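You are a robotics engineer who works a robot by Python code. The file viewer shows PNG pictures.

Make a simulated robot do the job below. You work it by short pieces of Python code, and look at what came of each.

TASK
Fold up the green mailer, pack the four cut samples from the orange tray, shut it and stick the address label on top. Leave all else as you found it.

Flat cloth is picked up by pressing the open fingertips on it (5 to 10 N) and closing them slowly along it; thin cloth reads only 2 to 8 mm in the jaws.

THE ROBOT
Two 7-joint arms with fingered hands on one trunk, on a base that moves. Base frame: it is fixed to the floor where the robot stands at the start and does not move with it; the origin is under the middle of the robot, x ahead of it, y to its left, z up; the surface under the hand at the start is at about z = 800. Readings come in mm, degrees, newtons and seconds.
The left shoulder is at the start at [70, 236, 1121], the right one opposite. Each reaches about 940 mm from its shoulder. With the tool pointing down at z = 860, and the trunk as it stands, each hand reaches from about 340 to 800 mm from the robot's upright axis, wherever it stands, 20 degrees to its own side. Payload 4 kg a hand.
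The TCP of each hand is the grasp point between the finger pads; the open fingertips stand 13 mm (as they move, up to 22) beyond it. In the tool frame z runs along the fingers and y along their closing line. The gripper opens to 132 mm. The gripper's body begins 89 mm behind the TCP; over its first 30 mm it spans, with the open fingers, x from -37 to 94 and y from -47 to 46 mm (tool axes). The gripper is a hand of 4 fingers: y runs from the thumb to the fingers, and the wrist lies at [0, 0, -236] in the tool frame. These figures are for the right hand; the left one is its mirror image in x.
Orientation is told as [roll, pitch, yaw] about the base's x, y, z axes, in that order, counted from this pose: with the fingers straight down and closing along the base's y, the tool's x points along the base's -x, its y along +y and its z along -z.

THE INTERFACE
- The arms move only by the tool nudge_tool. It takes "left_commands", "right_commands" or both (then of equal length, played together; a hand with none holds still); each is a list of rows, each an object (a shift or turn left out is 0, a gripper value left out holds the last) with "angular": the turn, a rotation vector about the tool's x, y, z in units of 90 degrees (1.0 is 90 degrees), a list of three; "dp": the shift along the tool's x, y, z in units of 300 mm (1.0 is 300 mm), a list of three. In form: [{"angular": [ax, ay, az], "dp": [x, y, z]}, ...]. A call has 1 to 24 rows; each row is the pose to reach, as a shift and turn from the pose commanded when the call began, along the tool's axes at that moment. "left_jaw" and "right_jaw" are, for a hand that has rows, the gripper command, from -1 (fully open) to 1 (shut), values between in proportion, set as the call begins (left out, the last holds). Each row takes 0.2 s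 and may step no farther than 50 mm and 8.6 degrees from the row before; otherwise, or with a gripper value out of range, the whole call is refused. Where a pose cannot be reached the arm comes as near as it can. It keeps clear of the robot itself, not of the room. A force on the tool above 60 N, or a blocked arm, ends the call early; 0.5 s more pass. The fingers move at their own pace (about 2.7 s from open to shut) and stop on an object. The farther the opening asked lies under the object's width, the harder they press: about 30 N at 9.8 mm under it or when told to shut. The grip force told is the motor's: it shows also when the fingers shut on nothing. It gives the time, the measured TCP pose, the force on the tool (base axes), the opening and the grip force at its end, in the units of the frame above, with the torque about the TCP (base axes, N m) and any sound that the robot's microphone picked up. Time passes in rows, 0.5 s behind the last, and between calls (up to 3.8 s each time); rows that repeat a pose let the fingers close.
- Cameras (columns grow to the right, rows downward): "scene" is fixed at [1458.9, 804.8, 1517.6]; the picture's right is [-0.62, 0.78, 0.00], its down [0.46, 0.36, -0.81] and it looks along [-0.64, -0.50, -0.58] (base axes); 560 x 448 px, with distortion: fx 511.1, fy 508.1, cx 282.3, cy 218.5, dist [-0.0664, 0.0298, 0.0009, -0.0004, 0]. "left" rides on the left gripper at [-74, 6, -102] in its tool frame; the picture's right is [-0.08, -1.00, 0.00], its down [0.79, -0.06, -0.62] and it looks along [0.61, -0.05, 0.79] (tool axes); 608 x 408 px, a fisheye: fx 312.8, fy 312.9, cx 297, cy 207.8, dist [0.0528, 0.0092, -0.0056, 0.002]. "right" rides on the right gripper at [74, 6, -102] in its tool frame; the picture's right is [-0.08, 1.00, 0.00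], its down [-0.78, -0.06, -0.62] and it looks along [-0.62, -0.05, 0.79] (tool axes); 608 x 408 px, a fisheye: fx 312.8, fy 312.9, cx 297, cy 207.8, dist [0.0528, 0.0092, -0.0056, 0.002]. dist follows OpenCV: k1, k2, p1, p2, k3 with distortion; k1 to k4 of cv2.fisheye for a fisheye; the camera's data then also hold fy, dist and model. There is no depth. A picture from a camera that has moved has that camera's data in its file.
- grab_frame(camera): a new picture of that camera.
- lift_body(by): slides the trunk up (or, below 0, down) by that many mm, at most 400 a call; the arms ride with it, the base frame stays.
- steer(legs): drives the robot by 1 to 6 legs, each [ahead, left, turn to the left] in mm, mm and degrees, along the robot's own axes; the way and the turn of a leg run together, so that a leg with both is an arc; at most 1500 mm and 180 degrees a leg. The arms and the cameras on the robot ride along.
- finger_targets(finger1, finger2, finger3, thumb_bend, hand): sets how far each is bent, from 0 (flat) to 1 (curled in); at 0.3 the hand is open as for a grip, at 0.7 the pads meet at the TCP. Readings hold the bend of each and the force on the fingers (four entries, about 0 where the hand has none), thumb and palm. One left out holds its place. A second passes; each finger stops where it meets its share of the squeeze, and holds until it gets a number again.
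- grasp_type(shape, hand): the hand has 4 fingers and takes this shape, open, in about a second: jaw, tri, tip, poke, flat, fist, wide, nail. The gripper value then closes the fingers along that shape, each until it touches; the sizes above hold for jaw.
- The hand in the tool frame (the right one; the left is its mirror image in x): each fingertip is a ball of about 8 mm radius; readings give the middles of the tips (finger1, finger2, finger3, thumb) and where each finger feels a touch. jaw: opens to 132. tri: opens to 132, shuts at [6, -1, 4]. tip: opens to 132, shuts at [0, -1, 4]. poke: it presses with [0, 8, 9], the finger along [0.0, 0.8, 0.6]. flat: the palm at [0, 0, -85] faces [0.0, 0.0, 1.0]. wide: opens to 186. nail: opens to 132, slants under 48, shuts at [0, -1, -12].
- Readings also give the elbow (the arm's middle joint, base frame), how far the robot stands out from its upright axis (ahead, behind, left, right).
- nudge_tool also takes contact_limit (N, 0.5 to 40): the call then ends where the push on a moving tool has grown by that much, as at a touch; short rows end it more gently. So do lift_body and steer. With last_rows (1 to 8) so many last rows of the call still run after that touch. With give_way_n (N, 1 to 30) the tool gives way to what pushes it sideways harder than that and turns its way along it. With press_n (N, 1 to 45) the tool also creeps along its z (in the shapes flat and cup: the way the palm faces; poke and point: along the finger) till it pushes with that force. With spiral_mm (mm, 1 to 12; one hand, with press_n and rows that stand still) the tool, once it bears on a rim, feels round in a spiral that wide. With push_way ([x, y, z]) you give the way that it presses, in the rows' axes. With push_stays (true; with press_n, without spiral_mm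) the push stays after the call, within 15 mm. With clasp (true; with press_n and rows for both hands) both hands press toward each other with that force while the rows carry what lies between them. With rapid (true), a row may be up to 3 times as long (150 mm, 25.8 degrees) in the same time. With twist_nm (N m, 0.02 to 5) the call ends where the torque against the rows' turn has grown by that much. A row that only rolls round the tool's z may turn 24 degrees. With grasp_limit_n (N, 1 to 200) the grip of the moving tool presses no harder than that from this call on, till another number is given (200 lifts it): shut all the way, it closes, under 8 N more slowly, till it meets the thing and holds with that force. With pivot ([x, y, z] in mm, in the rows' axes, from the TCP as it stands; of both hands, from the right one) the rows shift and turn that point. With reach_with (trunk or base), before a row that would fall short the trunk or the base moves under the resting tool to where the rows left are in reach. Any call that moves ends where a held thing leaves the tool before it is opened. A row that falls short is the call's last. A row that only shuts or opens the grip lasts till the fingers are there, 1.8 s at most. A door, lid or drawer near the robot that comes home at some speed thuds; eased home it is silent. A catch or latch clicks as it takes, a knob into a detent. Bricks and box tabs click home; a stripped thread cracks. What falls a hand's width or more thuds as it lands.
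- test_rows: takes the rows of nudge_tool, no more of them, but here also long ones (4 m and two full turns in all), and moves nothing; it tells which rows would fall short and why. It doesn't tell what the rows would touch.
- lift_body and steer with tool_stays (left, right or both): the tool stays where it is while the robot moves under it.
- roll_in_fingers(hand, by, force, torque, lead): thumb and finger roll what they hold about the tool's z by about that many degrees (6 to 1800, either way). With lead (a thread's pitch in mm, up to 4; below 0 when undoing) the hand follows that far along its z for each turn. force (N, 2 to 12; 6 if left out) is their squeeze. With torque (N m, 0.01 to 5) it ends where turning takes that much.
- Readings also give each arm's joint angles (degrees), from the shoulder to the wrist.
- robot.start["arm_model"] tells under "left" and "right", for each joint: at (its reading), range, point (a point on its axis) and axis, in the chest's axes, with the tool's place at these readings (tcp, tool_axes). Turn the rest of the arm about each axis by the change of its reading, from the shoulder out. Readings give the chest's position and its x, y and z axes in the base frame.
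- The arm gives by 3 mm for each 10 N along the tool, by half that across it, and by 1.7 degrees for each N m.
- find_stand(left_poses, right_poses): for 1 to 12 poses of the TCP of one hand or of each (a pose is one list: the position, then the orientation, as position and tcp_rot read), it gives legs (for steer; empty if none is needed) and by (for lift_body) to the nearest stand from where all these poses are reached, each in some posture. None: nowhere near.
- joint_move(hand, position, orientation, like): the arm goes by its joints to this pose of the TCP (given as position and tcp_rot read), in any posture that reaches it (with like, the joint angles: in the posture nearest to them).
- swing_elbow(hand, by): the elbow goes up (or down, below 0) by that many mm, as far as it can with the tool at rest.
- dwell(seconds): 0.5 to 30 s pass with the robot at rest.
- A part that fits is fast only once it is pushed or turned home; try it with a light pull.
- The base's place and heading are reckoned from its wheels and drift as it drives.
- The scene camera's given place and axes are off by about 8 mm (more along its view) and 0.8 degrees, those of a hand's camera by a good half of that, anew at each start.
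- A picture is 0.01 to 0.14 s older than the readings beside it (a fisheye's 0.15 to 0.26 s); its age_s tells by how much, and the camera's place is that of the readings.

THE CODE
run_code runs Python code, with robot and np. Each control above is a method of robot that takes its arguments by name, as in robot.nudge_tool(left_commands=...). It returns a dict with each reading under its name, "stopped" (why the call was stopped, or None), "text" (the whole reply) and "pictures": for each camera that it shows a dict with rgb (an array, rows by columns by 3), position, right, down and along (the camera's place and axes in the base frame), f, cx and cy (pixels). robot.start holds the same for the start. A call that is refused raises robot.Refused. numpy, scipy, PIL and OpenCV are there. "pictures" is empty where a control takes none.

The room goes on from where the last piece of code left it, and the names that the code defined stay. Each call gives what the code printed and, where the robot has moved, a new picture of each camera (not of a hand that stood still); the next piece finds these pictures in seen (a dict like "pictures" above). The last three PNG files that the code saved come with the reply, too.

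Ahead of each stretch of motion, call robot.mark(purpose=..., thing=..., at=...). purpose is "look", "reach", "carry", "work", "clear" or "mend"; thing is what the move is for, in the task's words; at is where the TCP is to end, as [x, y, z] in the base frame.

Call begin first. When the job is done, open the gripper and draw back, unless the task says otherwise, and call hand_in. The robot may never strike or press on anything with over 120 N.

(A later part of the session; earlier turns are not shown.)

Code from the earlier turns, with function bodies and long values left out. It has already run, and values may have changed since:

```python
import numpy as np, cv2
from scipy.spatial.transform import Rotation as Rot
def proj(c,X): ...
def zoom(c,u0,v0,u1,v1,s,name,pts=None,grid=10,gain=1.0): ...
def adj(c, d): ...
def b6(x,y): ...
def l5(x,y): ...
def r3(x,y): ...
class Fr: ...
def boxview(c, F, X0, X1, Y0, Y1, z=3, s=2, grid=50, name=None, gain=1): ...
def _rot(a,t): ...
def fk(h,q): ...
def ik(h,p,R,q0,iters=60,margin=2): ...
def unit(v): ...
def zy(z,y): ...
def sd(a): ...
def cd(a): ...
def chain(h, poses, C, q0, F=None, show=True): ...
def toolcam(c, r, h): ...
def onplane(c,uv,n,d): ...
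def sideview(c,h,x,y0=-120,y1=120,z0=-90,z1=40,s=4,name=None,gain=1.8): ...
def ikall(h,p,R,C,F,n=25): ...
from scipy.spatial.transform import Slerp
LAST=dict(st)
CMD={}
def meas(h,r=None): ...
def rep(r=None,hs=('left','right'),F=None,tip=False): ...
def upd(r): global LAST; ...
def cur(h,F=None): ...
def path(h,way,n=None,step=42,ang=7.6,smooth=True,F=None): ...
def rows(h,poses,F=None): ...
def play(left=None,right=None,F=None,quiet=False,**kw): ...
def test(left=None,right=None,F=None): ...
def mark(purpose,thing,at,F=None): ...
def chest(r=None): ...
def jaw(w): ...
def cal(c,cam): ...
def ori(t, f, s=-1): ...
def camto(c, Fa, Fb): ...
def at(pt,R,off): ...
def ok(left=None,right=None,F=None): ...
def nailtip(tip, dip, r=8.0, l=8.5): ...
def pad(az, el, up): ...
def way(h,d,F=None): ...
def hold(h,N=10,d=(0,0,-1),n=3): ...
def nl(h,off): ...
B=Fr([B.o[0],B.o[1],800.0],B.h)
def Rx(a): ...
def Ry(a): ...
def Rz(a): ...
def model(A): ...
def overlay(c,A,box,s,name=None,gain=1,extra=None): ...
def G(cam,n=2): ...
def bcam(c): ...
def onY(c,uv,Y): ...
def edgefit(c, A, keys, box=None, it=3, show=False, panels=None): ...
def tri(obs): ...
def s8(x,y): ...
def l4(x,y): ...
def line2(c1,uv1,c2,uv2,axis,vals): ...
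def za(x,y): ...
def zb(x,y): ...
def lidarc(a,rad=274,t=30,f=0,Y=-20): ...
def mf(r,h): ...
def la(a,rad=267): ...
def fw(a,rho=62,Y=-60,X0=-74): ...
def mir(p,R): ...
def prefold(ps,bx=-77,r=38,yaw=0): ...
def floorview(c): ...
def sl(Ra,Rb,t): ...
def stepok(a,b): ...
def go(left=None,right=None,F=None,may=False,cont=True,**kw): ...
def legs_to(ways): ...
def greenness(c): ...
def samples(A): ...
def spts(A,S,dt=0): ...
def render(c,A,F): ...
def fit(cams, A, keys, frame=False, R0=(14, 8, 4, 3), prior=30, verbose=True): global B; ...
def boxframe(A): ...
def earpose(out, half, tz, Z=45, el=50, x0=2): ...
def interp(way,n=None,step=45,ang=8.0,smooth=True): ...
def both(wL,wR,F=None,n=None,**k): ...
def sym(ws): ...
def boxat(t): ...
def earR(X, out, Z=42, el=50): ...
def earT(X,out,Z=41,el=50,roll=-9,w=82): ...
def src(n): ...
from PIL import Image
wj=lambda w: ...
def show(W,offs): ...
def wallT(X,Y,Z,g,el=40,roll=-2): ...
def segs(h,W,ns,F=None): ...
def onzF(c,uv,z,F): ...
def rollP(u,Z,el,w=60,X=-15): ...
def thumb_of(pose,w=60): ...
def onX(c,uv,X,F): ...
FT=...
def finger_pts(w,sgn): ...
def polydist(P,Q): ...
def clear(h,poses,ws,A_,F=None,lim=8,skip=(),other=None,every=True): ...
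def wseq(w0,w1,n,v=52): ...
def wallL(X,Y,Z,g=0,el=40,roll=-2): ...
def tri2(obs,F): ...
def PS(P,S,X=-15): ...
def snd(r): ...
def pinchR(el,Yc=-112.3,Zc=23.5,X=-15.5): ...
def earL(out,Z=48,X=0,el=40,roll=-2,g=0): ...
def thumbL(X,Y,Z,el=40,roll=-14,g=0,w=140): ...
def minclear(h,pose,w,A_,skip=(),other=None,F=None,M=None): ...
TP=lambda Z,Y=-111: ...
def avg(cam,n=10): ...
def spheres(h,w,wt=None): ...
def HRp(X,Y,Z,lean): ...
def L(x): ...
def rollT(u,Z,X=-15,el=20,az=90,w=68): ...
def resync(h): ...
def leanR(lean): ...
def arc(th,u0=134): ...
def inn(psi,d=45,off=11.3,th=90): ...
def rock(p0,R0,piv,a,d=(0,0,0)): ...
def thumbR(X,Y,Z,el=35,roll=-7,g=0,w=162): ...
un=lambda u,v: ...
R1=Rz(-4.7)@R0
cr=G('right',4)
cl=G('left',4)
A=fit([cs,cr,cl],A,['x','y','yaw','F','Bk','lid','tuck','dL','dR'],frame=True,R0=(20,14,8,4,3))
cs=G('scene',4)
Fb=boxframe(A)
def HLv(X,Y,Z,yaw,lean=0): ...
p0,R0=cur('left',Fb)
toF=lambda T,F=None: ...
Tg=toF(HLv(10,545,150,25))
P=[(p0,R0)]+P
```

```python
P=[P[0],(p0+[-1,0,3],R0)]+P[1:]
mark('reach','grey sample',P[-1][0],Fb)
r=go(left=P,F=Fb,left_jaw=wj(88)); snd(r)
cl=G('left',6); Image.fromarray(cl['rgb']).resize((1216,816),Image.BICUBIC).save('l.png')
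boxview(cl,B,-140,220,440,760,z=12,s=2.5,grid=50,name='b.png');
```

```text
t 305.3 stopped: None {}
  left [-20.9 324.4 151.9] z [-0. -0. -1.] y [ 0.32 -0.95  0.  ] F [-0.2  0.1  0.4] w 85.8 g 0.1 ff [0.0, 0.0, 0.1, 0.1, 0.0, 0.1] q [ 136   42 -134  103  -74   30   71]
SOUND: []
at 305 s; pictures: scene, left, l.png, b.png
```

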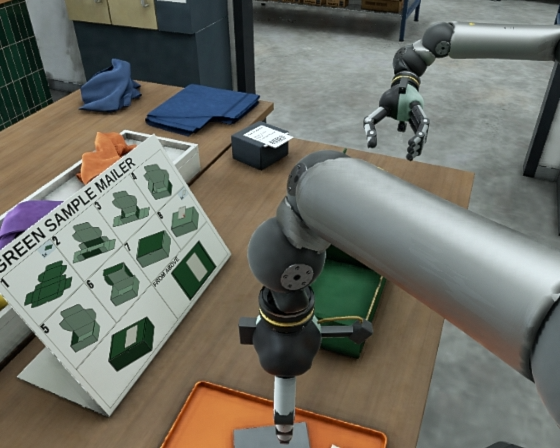

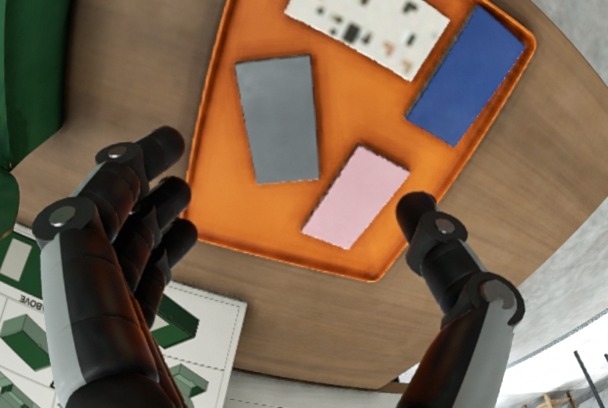

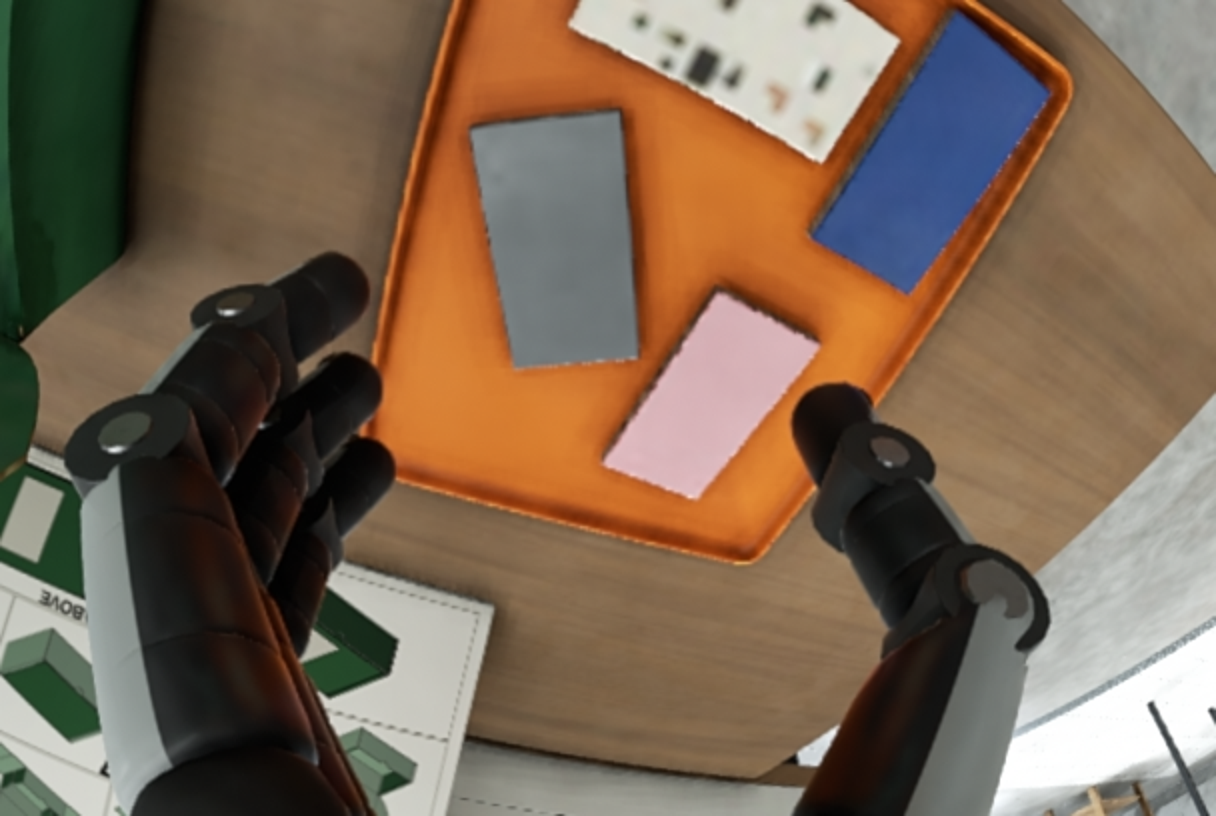

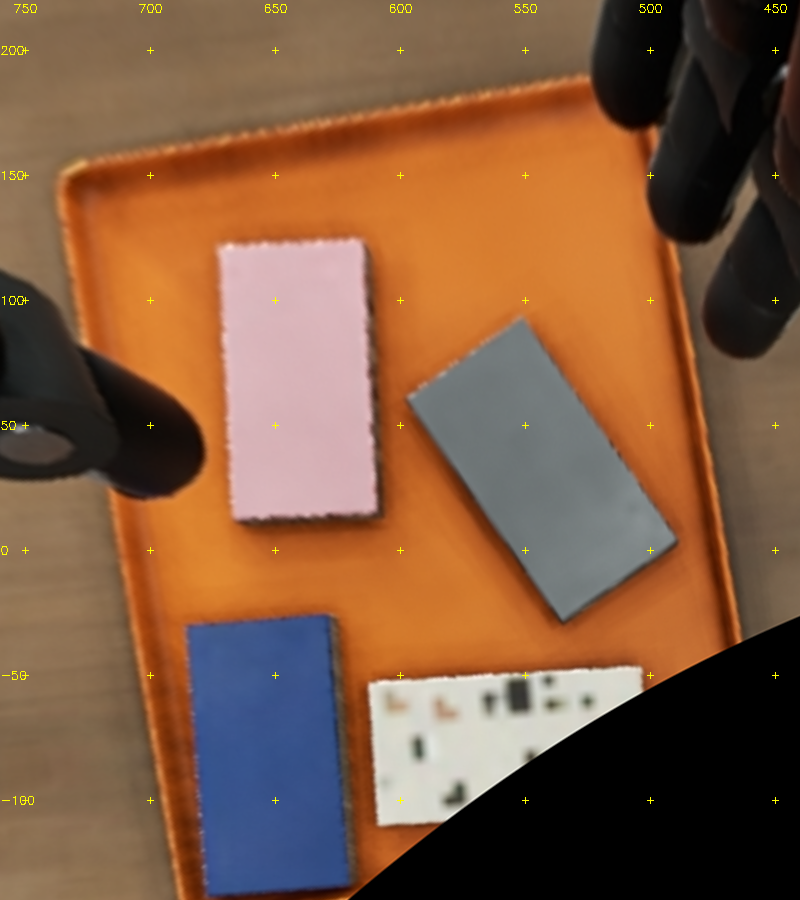

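```python
cl=G('left',12); LT=cl
zoom(cl,220,0,550,270,3.6,'l.png',gain=1.2)
print(B.l(cl['position']))
TP=dict(grey=[(471,128),(620,110),(638,358),(514,368)],pink=[(718,290),(819,344),(696,498),(604,464)],blue=[(955,10),(1050,92),(908,294),(812,236)],white=[(570,24),(820,163),(899,41)])
for k,v in TP.items():
    q=onzF(cl,(np.array(v)-0.5)/2,13,B); print(k,q[:,:2].round(1).tolist(),np.linalg.norm(np.diff(np.vstack([q,q[:1]]),axis=0),axis=1).round(1))
zoom(cl,290,130,420,260,8,'a.png',gain=1.4);
```

```text
[-60.5 506.9 250.2]
grey [[3.3, 489.8], [-28.9, 535.2], [60.4, 597.3], [92.6, 551.1]] [ 55.6 108.8  56.3 108.3]
pink [[14.4, 608.8], [12.0, 665.2], [120.1, 671.5], [123.0, 615.8]] [ 56.4 108.3  55.8 108.8]
blue [[-133.3, 619.5], [-138.2, 676.2], [-30.5, 684.7], [-26.7, 628.4]] [ 56.9 108.   56.4 107. ]
white [[-47.5, 504.2], [-52.9, 611.8], [-109.3, 608.4]] [107.7  56.5 121.2]
at 305 s; pictures: l.png, a.png
```

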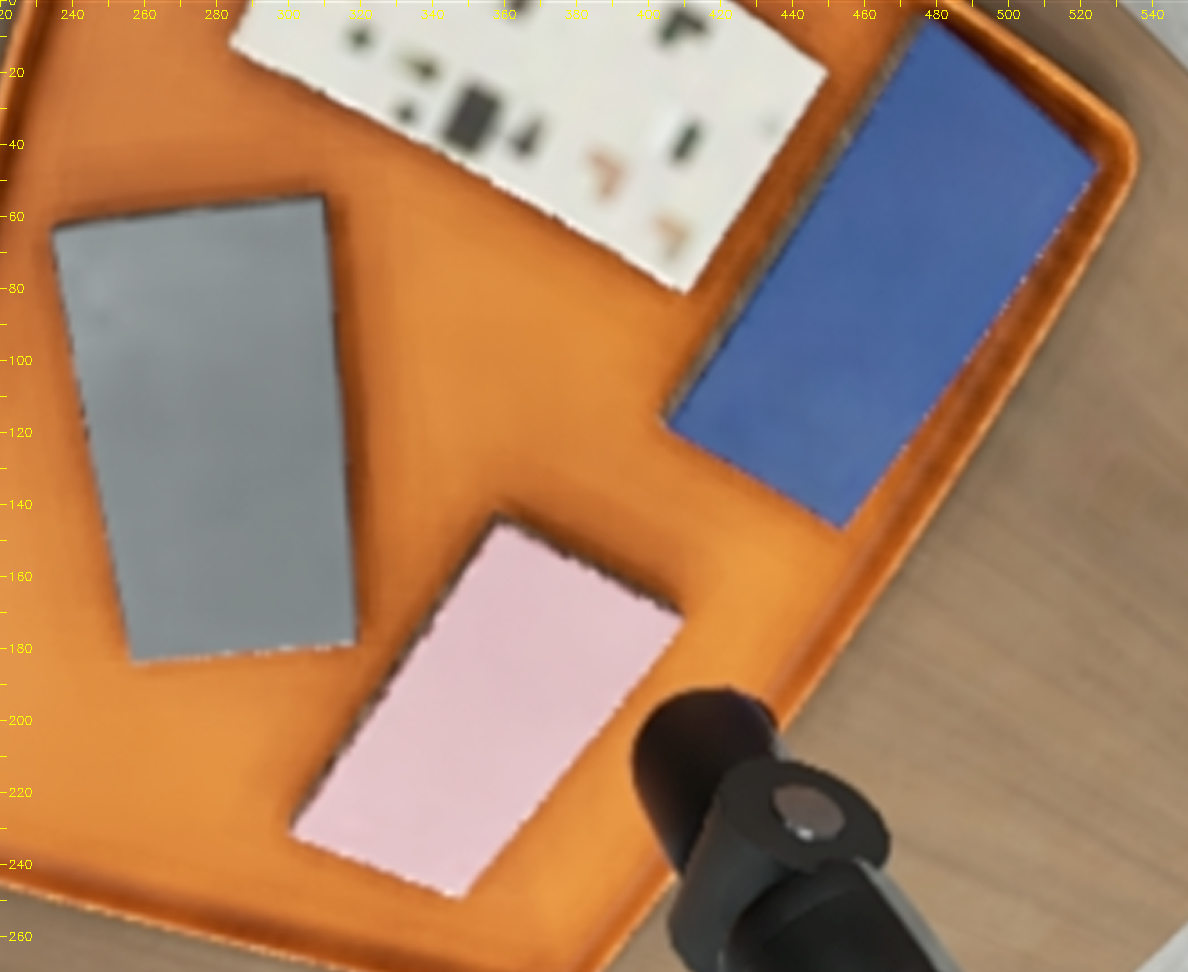

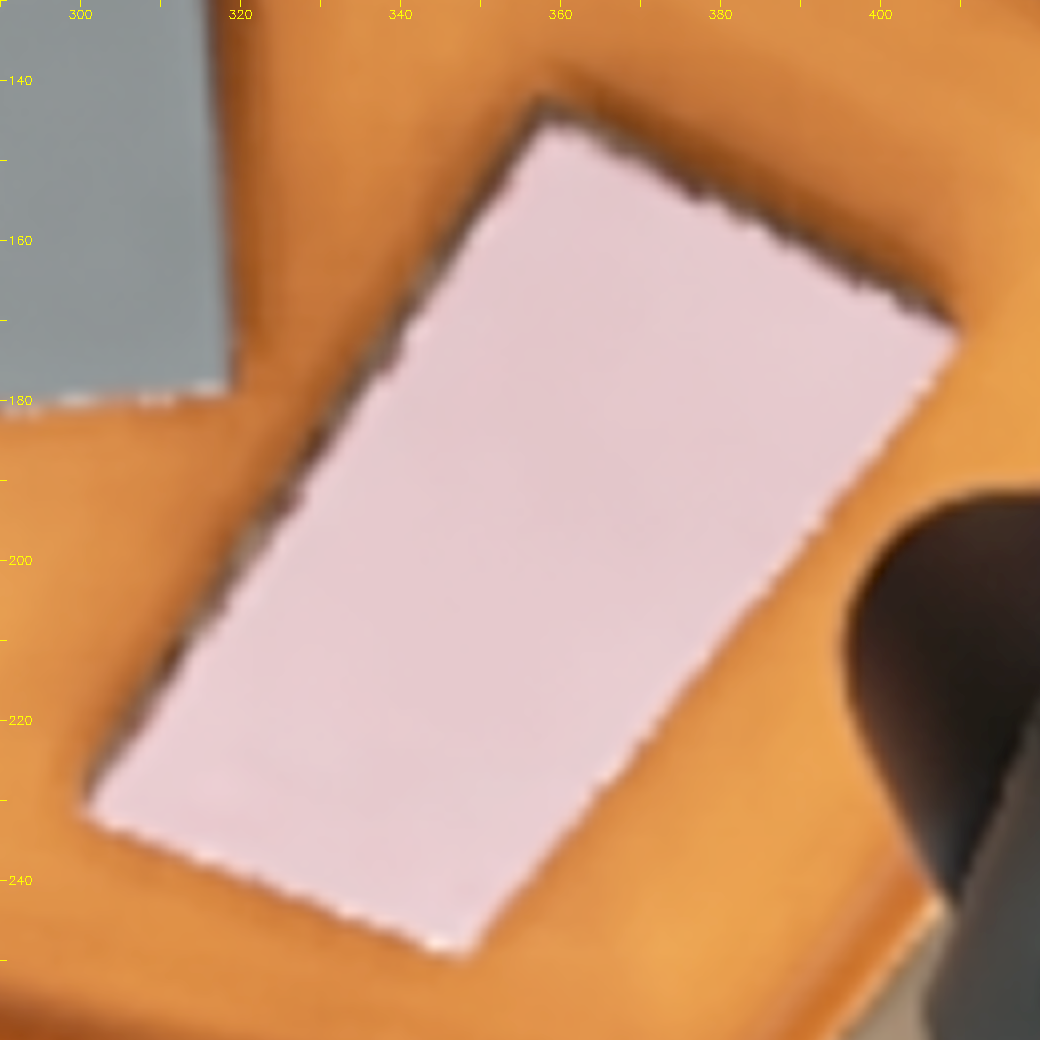

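```python
def tilepose(q):
    q=np.asarray(q)[:,:2]; c=q.mean(0); e=[q[1]-q[0]+q[2]-q[3],q[3]-q[0]+q[2]-q[1]]; e=max(e,key=np.linalg.norm)
    a=np.degrees(np.arctan2(e[1],e[0])); a=(a+90)%180-90
    return c,a
TILE={}
for k,v in TP.items():
    q=onzF(cl,(np.array(v)-0.5)/2,11,B)
    if len(q)==3: q=np.vstack([q,q[0]+q[2]-q[1]])
    TILE[k]=tilepose(q); print(k,TILE[k])
print(FT)
c_,a_=TILE['grey']; g_=c_+5*np.array([cd(a_),sd(a_)])
P=path('left',[HLv(g_[0]-3,g_[1],70,a_),HLv(*g_,27,a_)],F=B,n=5)
mark('reach','grey sample',[*g_,17],B)
r=go(left=P,F=B,left_jaw=wj(76),grasp_limit_n=20)
cl=G('left',4); Image.fromarray(cl['rgb']).resize((1216,816),Image.BICUBIC).save('l.png'); rep(hs=['left'],tip=True)
```

```text
grey (array([ 32.6, 543.7]), np.float64(34.645122752332696))
pink (array([ 68.5, 641.5]), np.float64(3.5240132167640184))
blue (array([-82.4, 653.4]), np.float64(4.634793637898767))
white (array([-78.6, 556.7]), np.float64(-87.1424928478321))
[[  6.   11.    5.   26.  -14.   40.  -41. ]
 [ 34.   25.    5.   38.5 -15.   48.  -46. ]
 [ 60.   38.    5.   46.  -18.   51.  -47. ]
 [132.   74.    5.   68.  -19.   58.  -48. ]
 [186.  103.  -13.   89.  -33.   70.  -56. ]]
t 306.8 stopped: None {}
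  left [ 36.  547.8  29. ] z [ 0.  0. -1.] y [ 0.57 -0.82  0.  ] F [ 0.8  0.  -0.1] w 74.6 g 0.1 ff [0.1, 0.1, 0.0, 0.0, 0.0, 0.1] q [ 117   43 -128   97  -68   17   80]
t 306.8 stopped: None {}
  left [ 36.  547.8  29. ] z [ 0.  0. -1.] y [ 0.57 -0.82  0.  ] F [ 0.8  0.  -0.1] w 74.6 g 0.1 ff [0.1, 0.1, 0.0, 0.0, 0.0, 0.1] q [ 117   43 -128   97  -68   17   80]
     tips [[43.0, 496.6, 24.1], [62.7, 510.8, 24.0], [80.1, 524.0, 24.0], [9.1, 586.4, 24.3]]
at 307 s; pictures: scene, left, l.png
```

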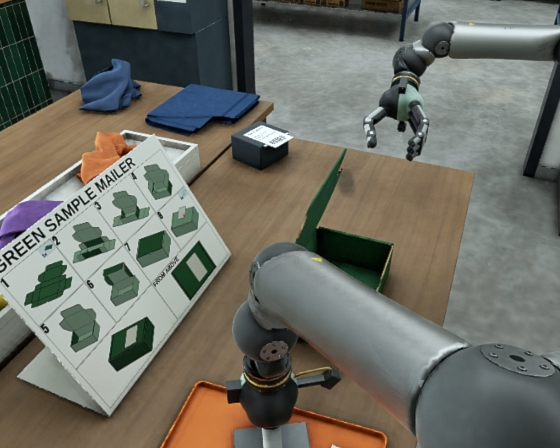

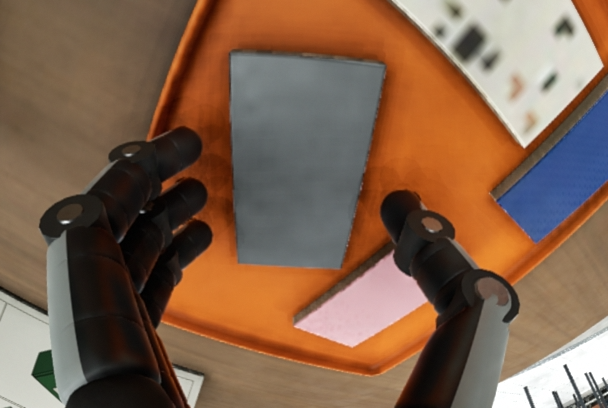

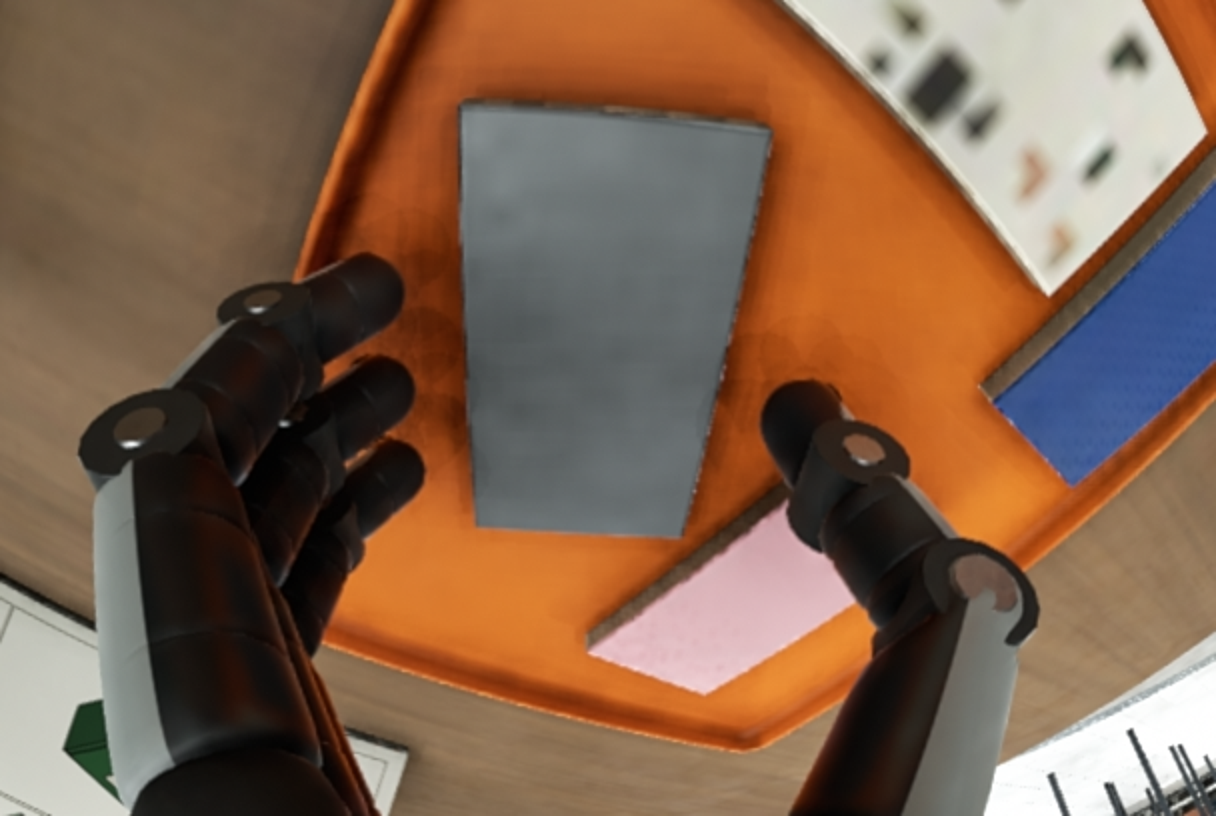

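```python
h2=lambda u,v:((u-0.5)/2,(v-0.5)/2)
for nm,a,b in [('grey',(514,368),(477,526)),('grey',(638,358),(684,537)),('grey',(620,110),(770,131)),('grey',(471,128),(462,106)),('blue top',(812,236),(993,402)),('blue',(908,294),(1073,487)),('pink',(604,464),(589,652)),('white',(820,163),(1049,294))]:
    print(nm,tri2([(LT,h2(*a)),(cl,h2(*b))],B).round(1))
LT2=cl
pt=onzF(cl,h2(993,402),11,B)[0]; 
for z in (1,2,3,4): print(z,((proj(cl,B.w([pt[0],pt[1],z]))*2+0.5)).round(0),'want',(981,386))
p0,R0=cur('left',B)
r=go(left=[(p0+[0,0,-z],R0) for z in (5,8,10,12,14)],F=B,contact_limit=3); rep(hs=['left'],tip=True)
```

```text
grey [ 91.1 551.2  14.6]
grey [ 58.5 596.6  15.4]
grey [-28.3 535.6  13.4]
grey [ -7.9 493.3  57. ]
blue top [-25.7 629.1  12.1]
blue [-30.  685.1  12.6]
pink [121.9 615.4  14.2]
white [-52.3 612.6  11.7]
1 [976. 380.] want (981, 386)
2 [978. 382.] want (981, 386)
3 [979. 384.] want (981, 386)
4 [981. 386.] want (981, 386)
t 308.3 stopped: stopped in row 5 (left hand): the force on the tool changed by as much as was asked; the commanded pose now lies on the row's line, as far along as the tool got {}
  left [ 35.8 546.4  18. ] z [ 0. -0. -1.] y [ 0.57 -0.82  0.  ] F [-0.1  0.   1. ] w 75.1 g 0.1 ff [0.0, 0.1, 0.1, 0.0, 0.2, 0.0] q [ 116   43 -128   97  -68   16   80]
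t 308.3 stopped: stopped in row 5 (left hand): the force on the tool changed by as much as was asked; the commanded pose now lies on the row's line, as far along as the tool got {}
  left [ 35.8 546.4  18. ] z [ 0. -0. -1.] y [ 0.57 -0.82  0.  ] F [-0.1  0.   1. ] w 75.1 g 0.1 ff [0.0, 0.1, 0.1, 0.0, 0.2, 0.0] q [ 116   43 -128   97  -68   16   80]
     tips [[42.8, 495.2, 13.2], [62.7, 509.1, 12.7], [80.5, 522.0, 12.6], [9.2, 586.2, 13.5]]
at 308 s; pictures: scene, left
```

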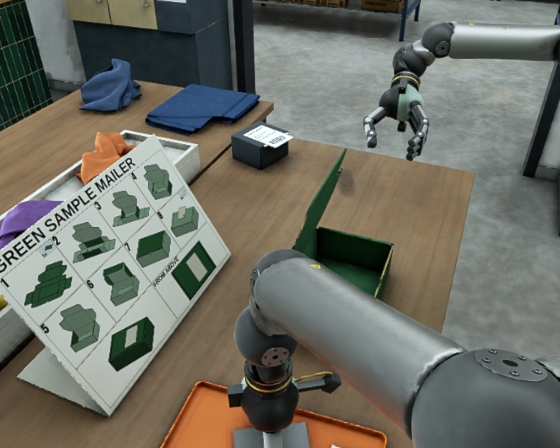

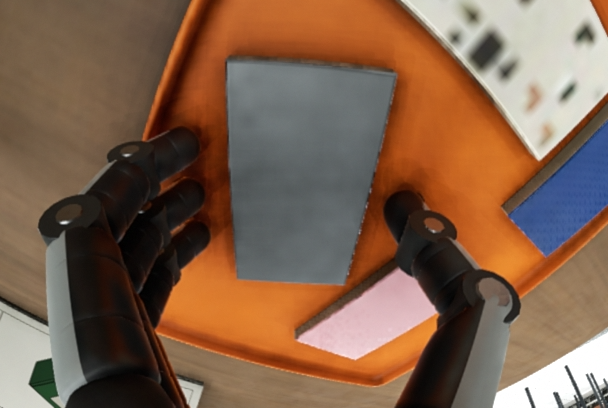

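```python
T=cur('left',B)
mark('reach','grey sample',T[0],B)
r=go(left=[T]*4,F=B,left_jaw=1,grasp_limit_n=20,press_n=3); rep(hs=['left'],tip=True); print(r['left_touch'])
```

```text
t 310.8 stopped: None {}
  left [ 35.6 546.3  19.1] z [ 0.  0. -1.] y [ 0.57 -0.82 -0.  ] F [-0.8 -0.5  3.3] w 51.2 g 19.9 ff [5.4, 6.2, 6.1, 0.0, 16.9, 0.0] q [ 116   42 -128   97  -68   16   80]
t 310.8 stopped: None {}
  left [ 35.6 546.3  19.1] z [ 0.  0. -1.] y [ 0.57 -0.82 -0.  ] F [-0.8 -0.5  3.3] w 51.2 g 19.9 ff [5.4, 6.2, 6.1, 0.0, 16.9, 0.0] q [ 116   42 -128   97  -68   16   80]
     tips [[35.2, 506.1, 14.0], [54.7, 518.9, 12.9], [72.8, 533.7, 14.0], [14.8, 576.2, 15.9]]
[[-23.0, 28.1, 7.0], [0.1, 27.8, 7.0], [22.6, 27.3, 6.8], [0.3, -30.1, 6.8]]
at 311 s; pictures: scene, left
```

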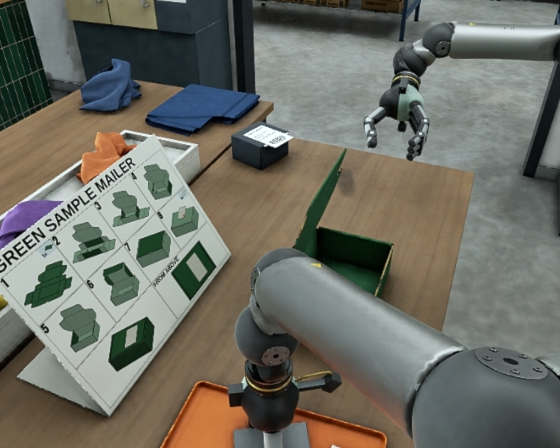

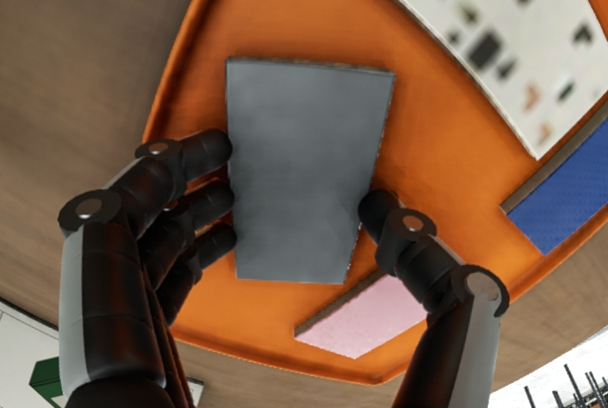

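```python
p0,R0=cur('left',B)
mark('carry','grey sample',p0+[0,0,22],B)
r=go(left=[(p0+[0,0,z],R0) for z in (3,8,15,24)],F=B,cont=False,may=True); rep(hs=['left'],tip=True); print(r['left_touch'],r.get('left_mean force'))
```

```text
t 312.4 stopped: stopped in row 4 (left hand): the held thing left the tool; the commanded pose is now the measured one {}
  left [ 34.3 546.8  43.2] z [ 0. -0. -1.] y [ 0.57 -0.82  0.  ] F [ 0.1 -0.1  0.3] w 19.5 g 0.0 ff [0.0, 0.0, 0.0, 0.0, 0.1, 0.0] q [ 118   43 -127   98  -70   18   80]
t 312.4 stopped: stopped in row 4 (left hand): the held thing left the tool; the commanded pose is now the measured one {}
  left [ 34.3 546.8  43.2] z [ 0. -0. -1.] y [ 0.57 -0.82  0.  ] F [ 0.1 -0.1  0.3] w 19.5 g 0.0 ff [0.0, 0.0, 0.0, 0.0, 0.1, 0.0] q [ 118   43 -127   98  -70   18   80]
     tips [[26.1, 518.9, 38.8], [44.2, 533.4, 38.0], [62.3, 547.2, 37.8], [25.1, 560.6, 40.8]]
Traceback (most recent call last):
  File "code174", line 3, in <module>
    r=go(left=[(p0+[0,0,z],R0) for z in (3,8,15,24)],F=B,cont=False,may=True); rep(hs=['left'],tip=True); print(r['left_touch'],r.get('left_mean force'))
                                                                                                                ~^^^^^^^^^^^^^^
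KeyError: 'left_touch'
at 312 s; pictures: scene, left
```

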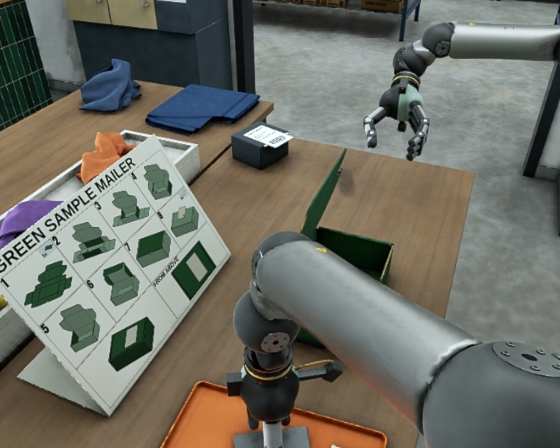

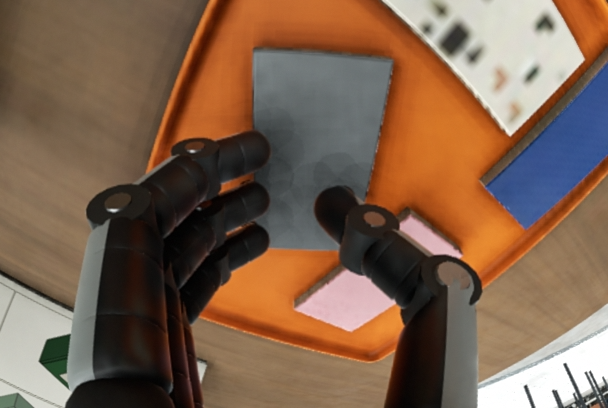

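```python
cl=G('left',6)
q=onzF(cl,[(254,49),(392,59.5),(347,252)],12.5,B); print(q.round(1))
ex=unit(q[1]-q[0]); ey=np.array([ex[1],-ex[0],0]); 
c_=((q[0]+q[1])/2+ey*54)[:2]; a_=np.degrees(np.arctan2(ey[1],ey[0])); print(c_,a_,np.linalg.norm(q[1]-q[0]))
def grasp_pose(c_,a_,Z,s=0,tilt=1.0):
    g_=np.array(c_)+s*np.array([cd(a_),sd(a_)]); R=Rz(a_)@Rx(-tilt)@zy([0,0,-1],[0,-1,0])
    return at([*g_,Z-5],R,[0,-1,5])
T=grasp_pose(c_,a_,21,3); print(T, (T[1]@[0,-40,4])[2],(T[1]@[0,38,5])[2])
```

```text
[[  0.9 495.3  12.5]
 [-32.4 540.9  12.5]
 [ 59.3 604.2  12.5]]
[ 27.9 550. ] 36.14650807104282 56.45481272029776
(array([ 30.8, 551. ,  21. ]), array([[ 0.8,  0.6,  0. ],
       [ 0.6, -0.8, -0. ],
       [ 0. ,  0. , -1. ]])) -4.697487038116906 -4.336047031165183
at 313 s; pictures: none, as the robot has not moved
```

```python
T=grasp_pose(c_,a_,20.5,2,1.2); p0,R0=cur('left',B)
P=[(T[0]+[0,0,z],T[1]) for z in (21,19,16,11,5,0)]
mark('mend','grey sample',T[0],B)
r=go(left=P,F=B,left_jaw=wj(68))
r=go(left=[T]*2,F=B,press_n=9); rep(hs=['left'],tip=True)
def touchrep(r=None,h='left'):
    r=r or LAST
    if h+'_touch' not in r: print('no touch'); return
    R=meas(h,r)[1]
    for t,c in zip(r[h+'_fingertips'],r[h+'_touch']):
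        if isinstance(c,(list,tuple)) and len(c)==3: 
            d=R@(np.array(c,float)-t); print('   contact rel. to tip centre: dz %.1f, horiz %.1f'%(d[2],np.hypot(d[0],d[1])),'Z %.1f'%(meas(h,r)[0]+R@np.array(c,float)-800)[2])
        else: print('   -')
touchrep()
T=cur('left',B)
r=go(left=[T]*3,F=B,left_jaw=1,grasp_limit_n=8,press_n=9); rep(hs=['left'],tip=True); touchrep()
```

```text
t 314.6 stopped: None {}
  left [ 31.6 549.7  19.6] z [ 0.02 -0.02 -1.  ] y [ 0.59 -0.81  0.02] F [-0.4 -0.1  0.7] w 67.0 g 0.0 ff [0.0, 0.1, 0.0, 0.0, 0.0, 0.0] q [ 116   45 -127   99  -68   14   81]
t 315.4 stopped: None {}
  left [ 31.2 548.7  19.5] z [ 0.02 -0.01 -1.  ] y [ 0.59 -0.81  0.02] F [ 0.5 -0.3  8.9] w 67.3 g 0.0 ff [0.3, 0.1, 0.0, 0.0, 8.4, 0.1] q [ 115   44 -127   98  -68   14   81]
t 315.4 stopped: None {}
  left [ 31.2 548.7  19.5] z [ 0.02 -0.01 -1.  ] y [ 0.59 -0.81  0.02] F [ 0.5 -0.3  8.9] w 67.3 g 0.0 ff [0.3, 0.1, 0.0, 0.0, 8.4, 0.1] q [ 115   44 -127   98  -68   14   81]
     tips [[37.2, 500.5, 15.2], [55.8, 515.1, 15.3], [73.9, 529.2, 15.3], [5.6, 584.4, 15.3]]
   contact rel. to tip centre: dz -11.2, horiz 4.1 Z 3.9
   -
   -
   contact rel. to tip centre: dz -9.7, horiz 5.6 Z 5.6
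t 316.5 stopped: None {}
  left [ 31.1 548.8  19.5] z [ 0.02 -0.01 -1.  ] y [ 0.59 -0.81  0.02] F [-0.3  0.3  9.5] w 55.9 g 0.1 ff [1.4, 1.9, 1.2, 0.0, 6.8, 0.0] q [ 115   44 -127   98  -68   14   81]
t 316.5 stopped: None {}
  left [ 31.1 548.8  19.5] z [ 0.02 -0.01 -1.  ] y [ 0.59 -0.81  0.02] F [-0.3  0.3  9.5] w 55.9 g 0.1 ff [1.4, 1.9, 1.2, 0.0, 6.8, 0.0] q [ 115   44 -127   98  -68   14   81]
     tips [[31.6, 508.3, 14.9], [50.5, 523.0, 14.5], [68.5, 537.5, 15.0], [6.5, 583.4, 15.6]]
   contact rel. to tip centre: dz -9.8, horiz 2.0 Z 5.1
   contact rel. to tip centre: dz -7.8, horiz 3.7 Z 6.7
   contact rel. to tip centre: dz -5.0, horiz 4.3 Z 10.0
   contact rel. to tip centre: dz -10.3, horiz 4.0 Z 5.3
at 316 s; pictures: scene, left
```

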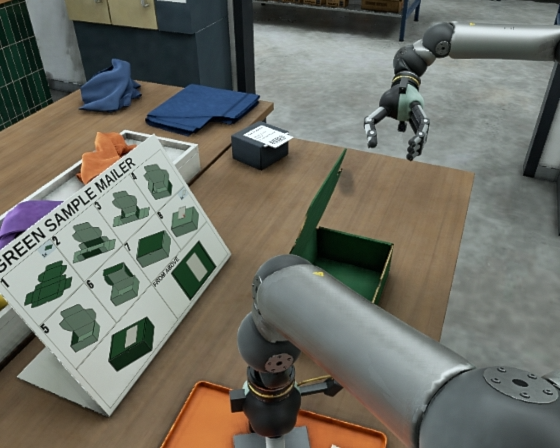

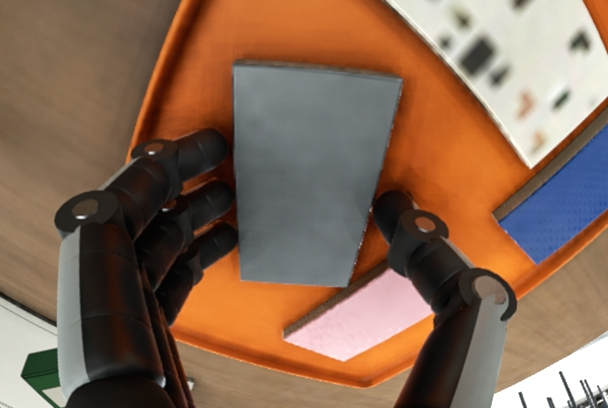

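```python
r=upd(robot.dwell(seconds=0.5)); rep(hs=['left'],tip=True); touchrep(); print(r['left_fingertips'],r['left_touch'],r['left_bend'],r['left_mean force'])
cl=G('left',8); zoom(cl,150,100,470,300,4,'l.png',gain=1.8);
```

```text
t 317.0 stopped: None {}
  left [ 31.6 548.2  19.6] z [ 0.02 -0.02 -1.  ] y [ 0.59 -0.81  0.02] F [-0.3  0.5  8.8] w 55.2 g 8.4 ff [2.8, 2.2, 0.0, 0.0, 6.4, 0.0] q [ 115   45 -127   98  -68   14   81]
     tips [[30.8, 511.0, 15.6], [49.5, 523.7, 15.3], [69.4, 535.1, 15.8], [6.6, 583.5, 15.4]]
   contact rel. to tip centre: dz -7.3, horiz 2.7 Z 8.2
   contact rel. to tip centre: dz -7.1, horiz 2.7 Z 8.2
   -
   contact rel. to tip centre: dz -9.2, horiz 3.4 Z 6.2
[[-22.5, 29.5, 4.6], [0.1, 30.2, 5.0], [22.8, 32.7, 4.7], [0.5, -43.4, 3.2]] [[-25.0, 28.2, 11.9], [-1.5, 27.8, 12.0], None, [-1.9, -46.0, 12.3]] [0.56, 0.56, 0.56, 0.5] [-0.09, 0.25, 9.31]
at 317 s; pictures: scene, l.png
```

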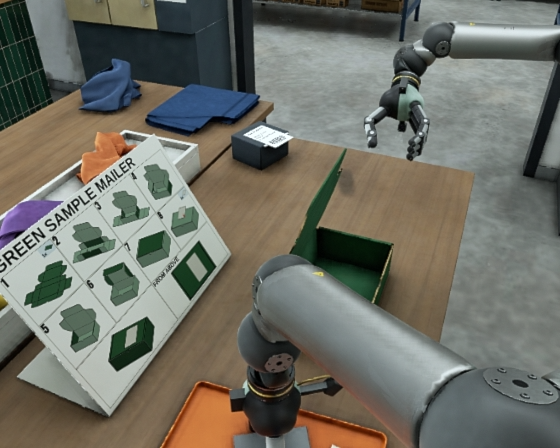

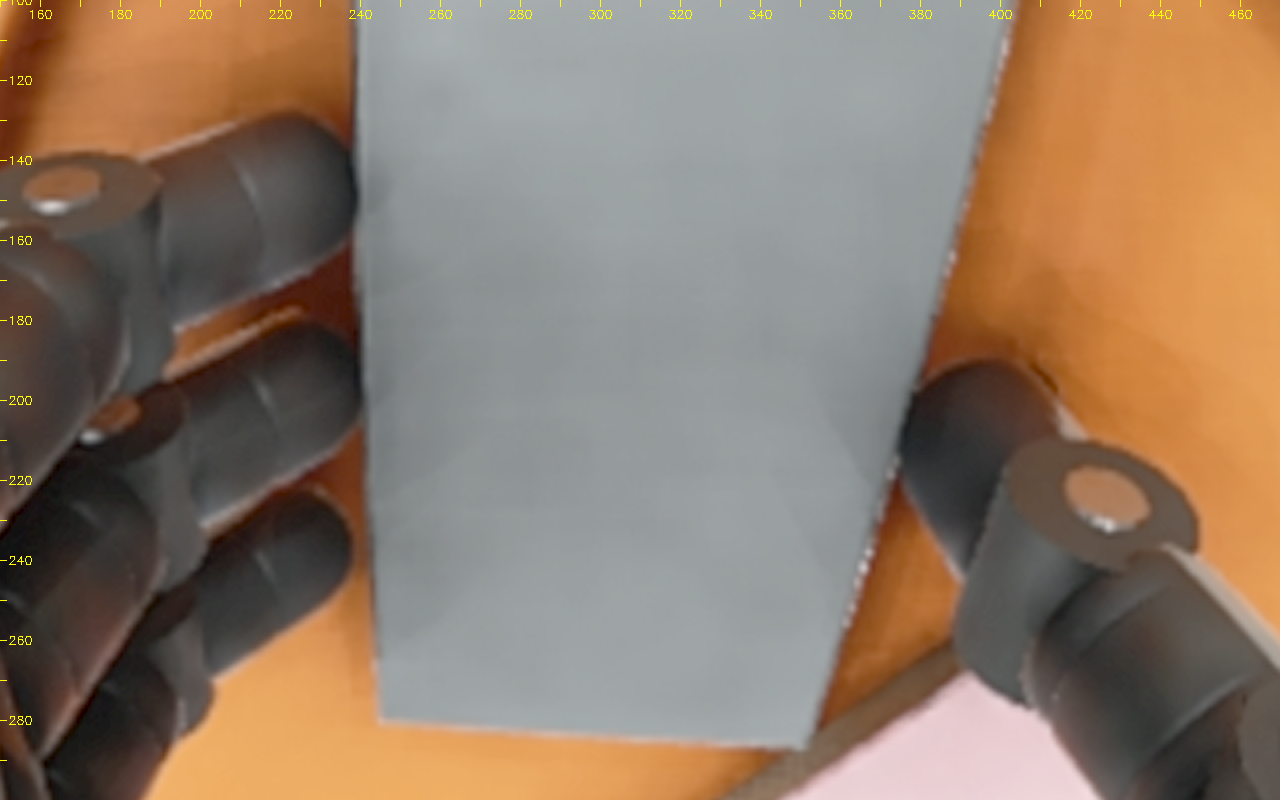

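```python
q=onzF(cl,[(238,65),(406,80),(351,287),(245,279)],12.3,B); print(q.round(1))
zoom(cl,200,30,440,300,3,'a.png',gain=1.5,pts=[(238,65),(406,80),(351,287),(245,279)])
c_,a_=tilepose(q); print(c_,a_,np.linalg.norm(np.diff(np.vstack([q,q[:1]]),axis=0),axis=1).round(1))
def longpose(c_,az,Z,s=0,tilt=0.6,lat=0):
    # az: direction from the thumb to the fingers
    R=zy([0,0,-1],[cd(az),sd(az),0]); R=R@Rx(-tilt)
    g_=np.array(c_)+s*np.array([cd(az),sd(az)])+lat*R[:2,0]
    return at([*g_,Z-5],R,[0,-1,5])
T=longpose(c_,a_+180,20,-3.5); print(T,[(T[0]+T[1]@np.array(v)).round(1) for v in ([23,69,5],[-23,69,5],[0,-71,4])])
```

```text
[[  0.9 496.1  12.3]
 [-32.7 541.2  12.3]
 [ 55.1 606.5  12.3]
 [ 87.9 559.9  12.3]]
[ 27.8 550.9] 36.43030346736309 [ 56.3 109.5  57.  107.8]
(array([ 29.8, 552.4,  20. ]), array([[ 0.6, -0.8, -0. ],
       [-0.8, -0.6, -0. ],
       [ 0. ,  0. , -1. ]])) [array([-12.1, 492.9,  15.7]), array([-39.4, 529.9,  15.7]), array([ 86.9, 594.6,  15.3])]
at 317 s; pictures: a.png
```

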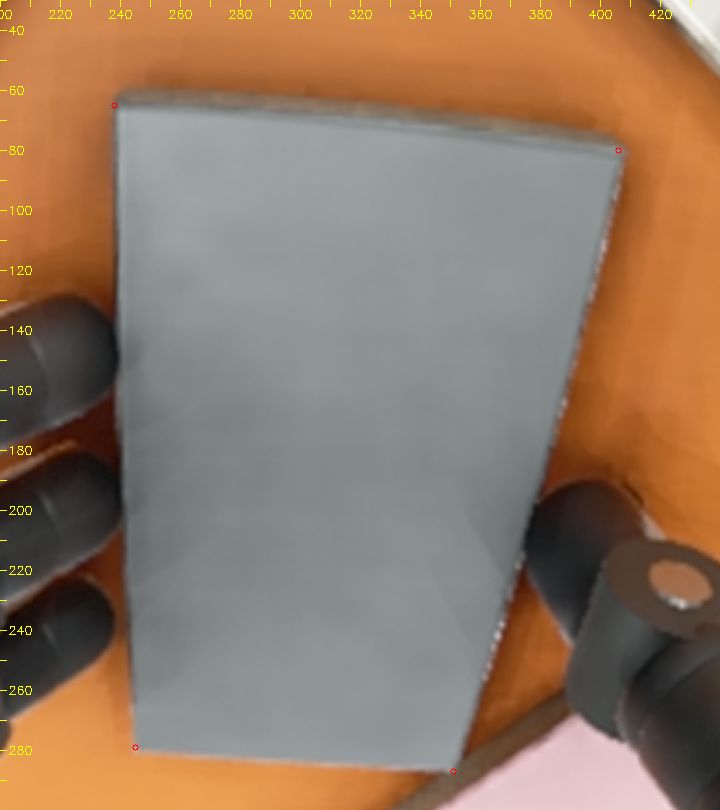

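```python
p0,R0=cur('left',B); pm,Rm=meas('left'); pm=B.l(pm)
T=longpose(c_,a_+180,30,-3.5)
S_=Slerp([0,1],Rot.from_matrix([R0,T[1]]))
P=[(p0+[0,0,3],R0),(p0+[0,0,16],R0)]+interp([(p0+[0,0,16],R0),(np.r_[T[0][:2],42],S_(0.12).as_matrix()),(np.r_[T[0][:2],42],S_(0.85).as_matrix()),T],ang=8.2)
print(len(P))
mark('mend','grey sample',T[0],B)
r=go(left=P,F=B,left_jaw=wj(123)); rep(hs=['left'],tip=True)
cl=G('left',4); Image.fromarray(cl['rgb']).resize((1216,816),Image.BICUBIC).save('l.png')
```

```text
13
t 320.0 stopped: None {}
  left [ 29.2 554.8  25.3] z [-0.02 -0.01 -1.  ] y [-0.8  -0.59  0.02] F [-0.2  1.   0.6] w 124.3 g 0.1 ff [0.1, 0.1, 0.0, 0.1, 0.0, 0.0] q [ 118   43 -130   98  -68   18   -9]
t 320.0 stopped: None {}
  left [ 29.2 554.8  25.3] z [-0.02 -0.01 -1.  ] y [-0.8  -0.59  0.02] F [-0.2  1.   0.6] w 124.3 g 0.1 ff [0.1, 0.1, 0.0, 0.1, 0.0, 0.0] q [ 118   43 -130   98  -68   18   -9]
     tips [[-40.9, 532.0, 20.8], [-26.6, 514.4, 21.4], [-13.7, 494.7, 20.4], [86.5, 597.2, 20.5]]
at 320 s; pictures: scene, left, l.png
```

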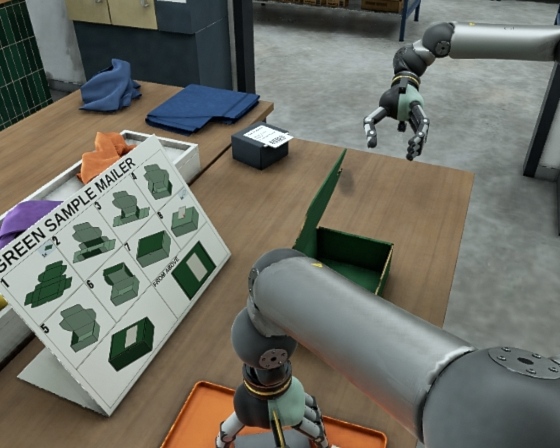

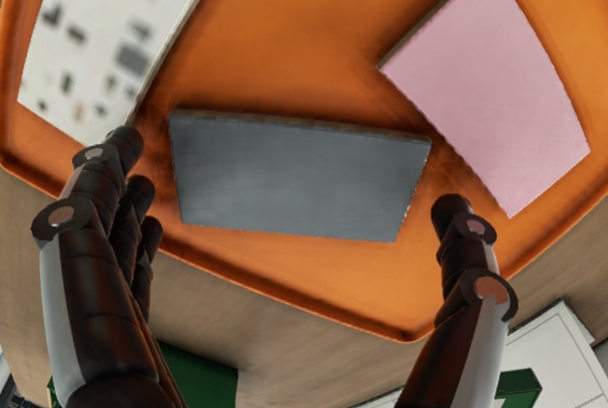

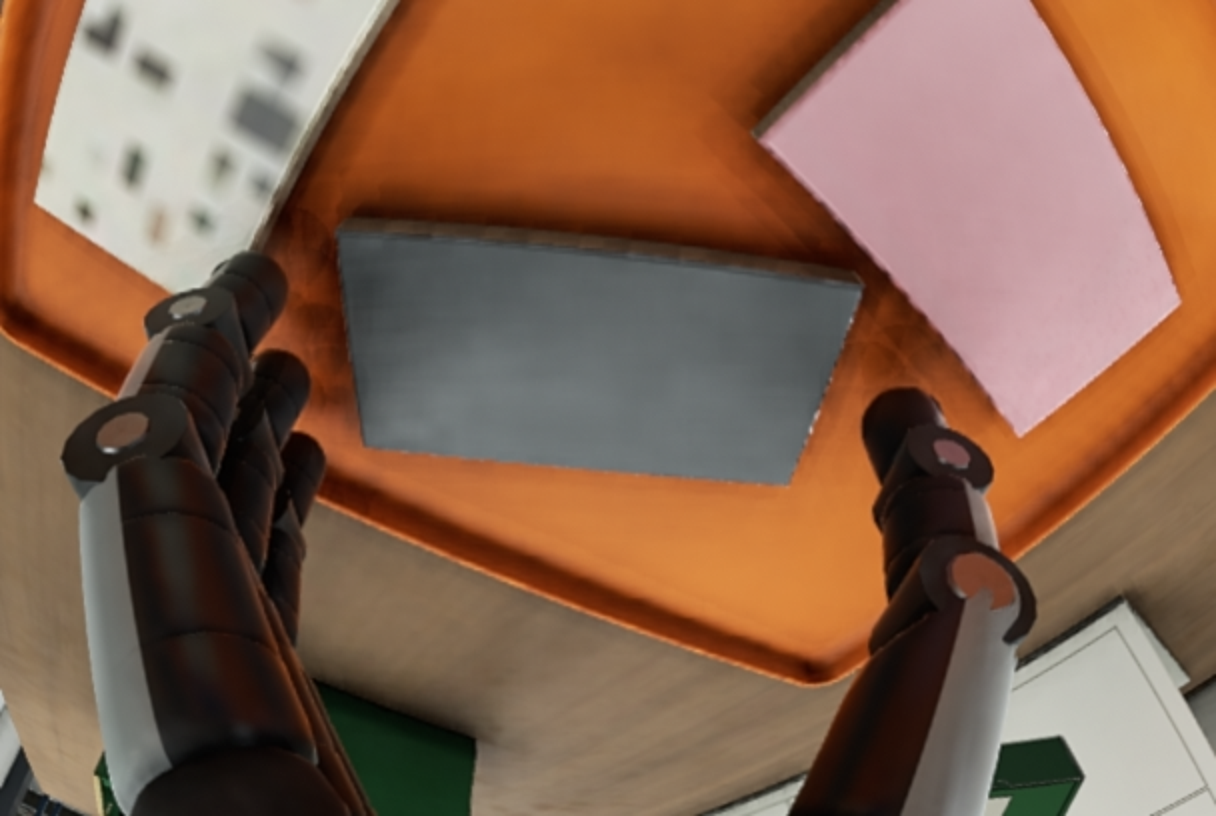

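```python
CMD['left']=meas('left')
q=onzF(cl,[h2(*p) for p in [(338,236),(862,288),(790,485),(364,446)]],12.3,B); c_,a_=tilepose(q); print(q.round(1),c_,a_)
print('white edge',onzF(cl,[h2(385,0),h2(250,245)],12,B).round(1))
T=longpose(c_,a_+180,20.5,-4.0,tilt=0.4); print([(T[0]+T[1]@np.array(v)).round(1) for v in ([23,70,5],[-23,70,5],[0,-72,4])])
r=go(left=[(T[0]+[0,0,2],T[1]),T],F=B)
r=go(left=[T]*2,F=B,press_n=5); rep(hs=['left'],tip=True); touchrep()
```

```text
[[-35.1 547.2  12.3]
 [ 52.9 609.6  12.3]
 [ 85.7 563.7  12.3]
 [ -3.6 501.4  12.3]] [ 25.  555.5] 35.10058640573163
white edge [[-52.  590.9  12. ]
 [-50.6 532.9  12. ]]
[array([-16.6, 498.2,  16. ]), array([-43.1, 535.8,  16. ]), array([ 86.3, 598.6,  16. ])]
t 320.9 stopped: None {}
  left [ 28.  555.9  23.7] z [-0.01 -0.   -1.  ] y [-0.82 -0.57  0.01] F [ 0.6 -0.4  2.4] w 124.3 g 0.1 ff [2.3, 0.1, 0.0, 0.0, 0.0, 0.0] q [ 116   44 -127   98  -70   16  -11]
t 321.6 stopped: None {}
  left [ 28.2 556.7  22.7] z [-0.02 -0.   -1.  ] y [-0.82 -0.57  0.02] F [ 1.7 -0.5  6.8] w 123.4 g 0.0 ff [6.5, 0.0, 0.0, 0.0, 0.1, 0.0] q [ 116   44 -127   97  -70   17  -11]
t 321.6 stopped: None {}
  left [ 28.2 556.7  22.7] z [-0.02 -0.   -1.  ] y [-0.82 -0.57  0.02] F [ 1.7 -0.5  6.8] w 123.4 g 0.0 ff [6.5, 0.0, 0.0, 0.0, 0.1, 0.0] q [ 116   44 -127   97  -70   17  -11]
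     tips [[-42.7, 534.6, 20.3], [-28.5, 517.7, 18.7], [-16.1, 497.7, 17.6], [86.6, 597.7, 18.1]]
   contact rel. to tip centre: dz -6.6, horiz 6.8 Z 13.7
   -
   -
   -
at 322 s; pictures: scene, left
```

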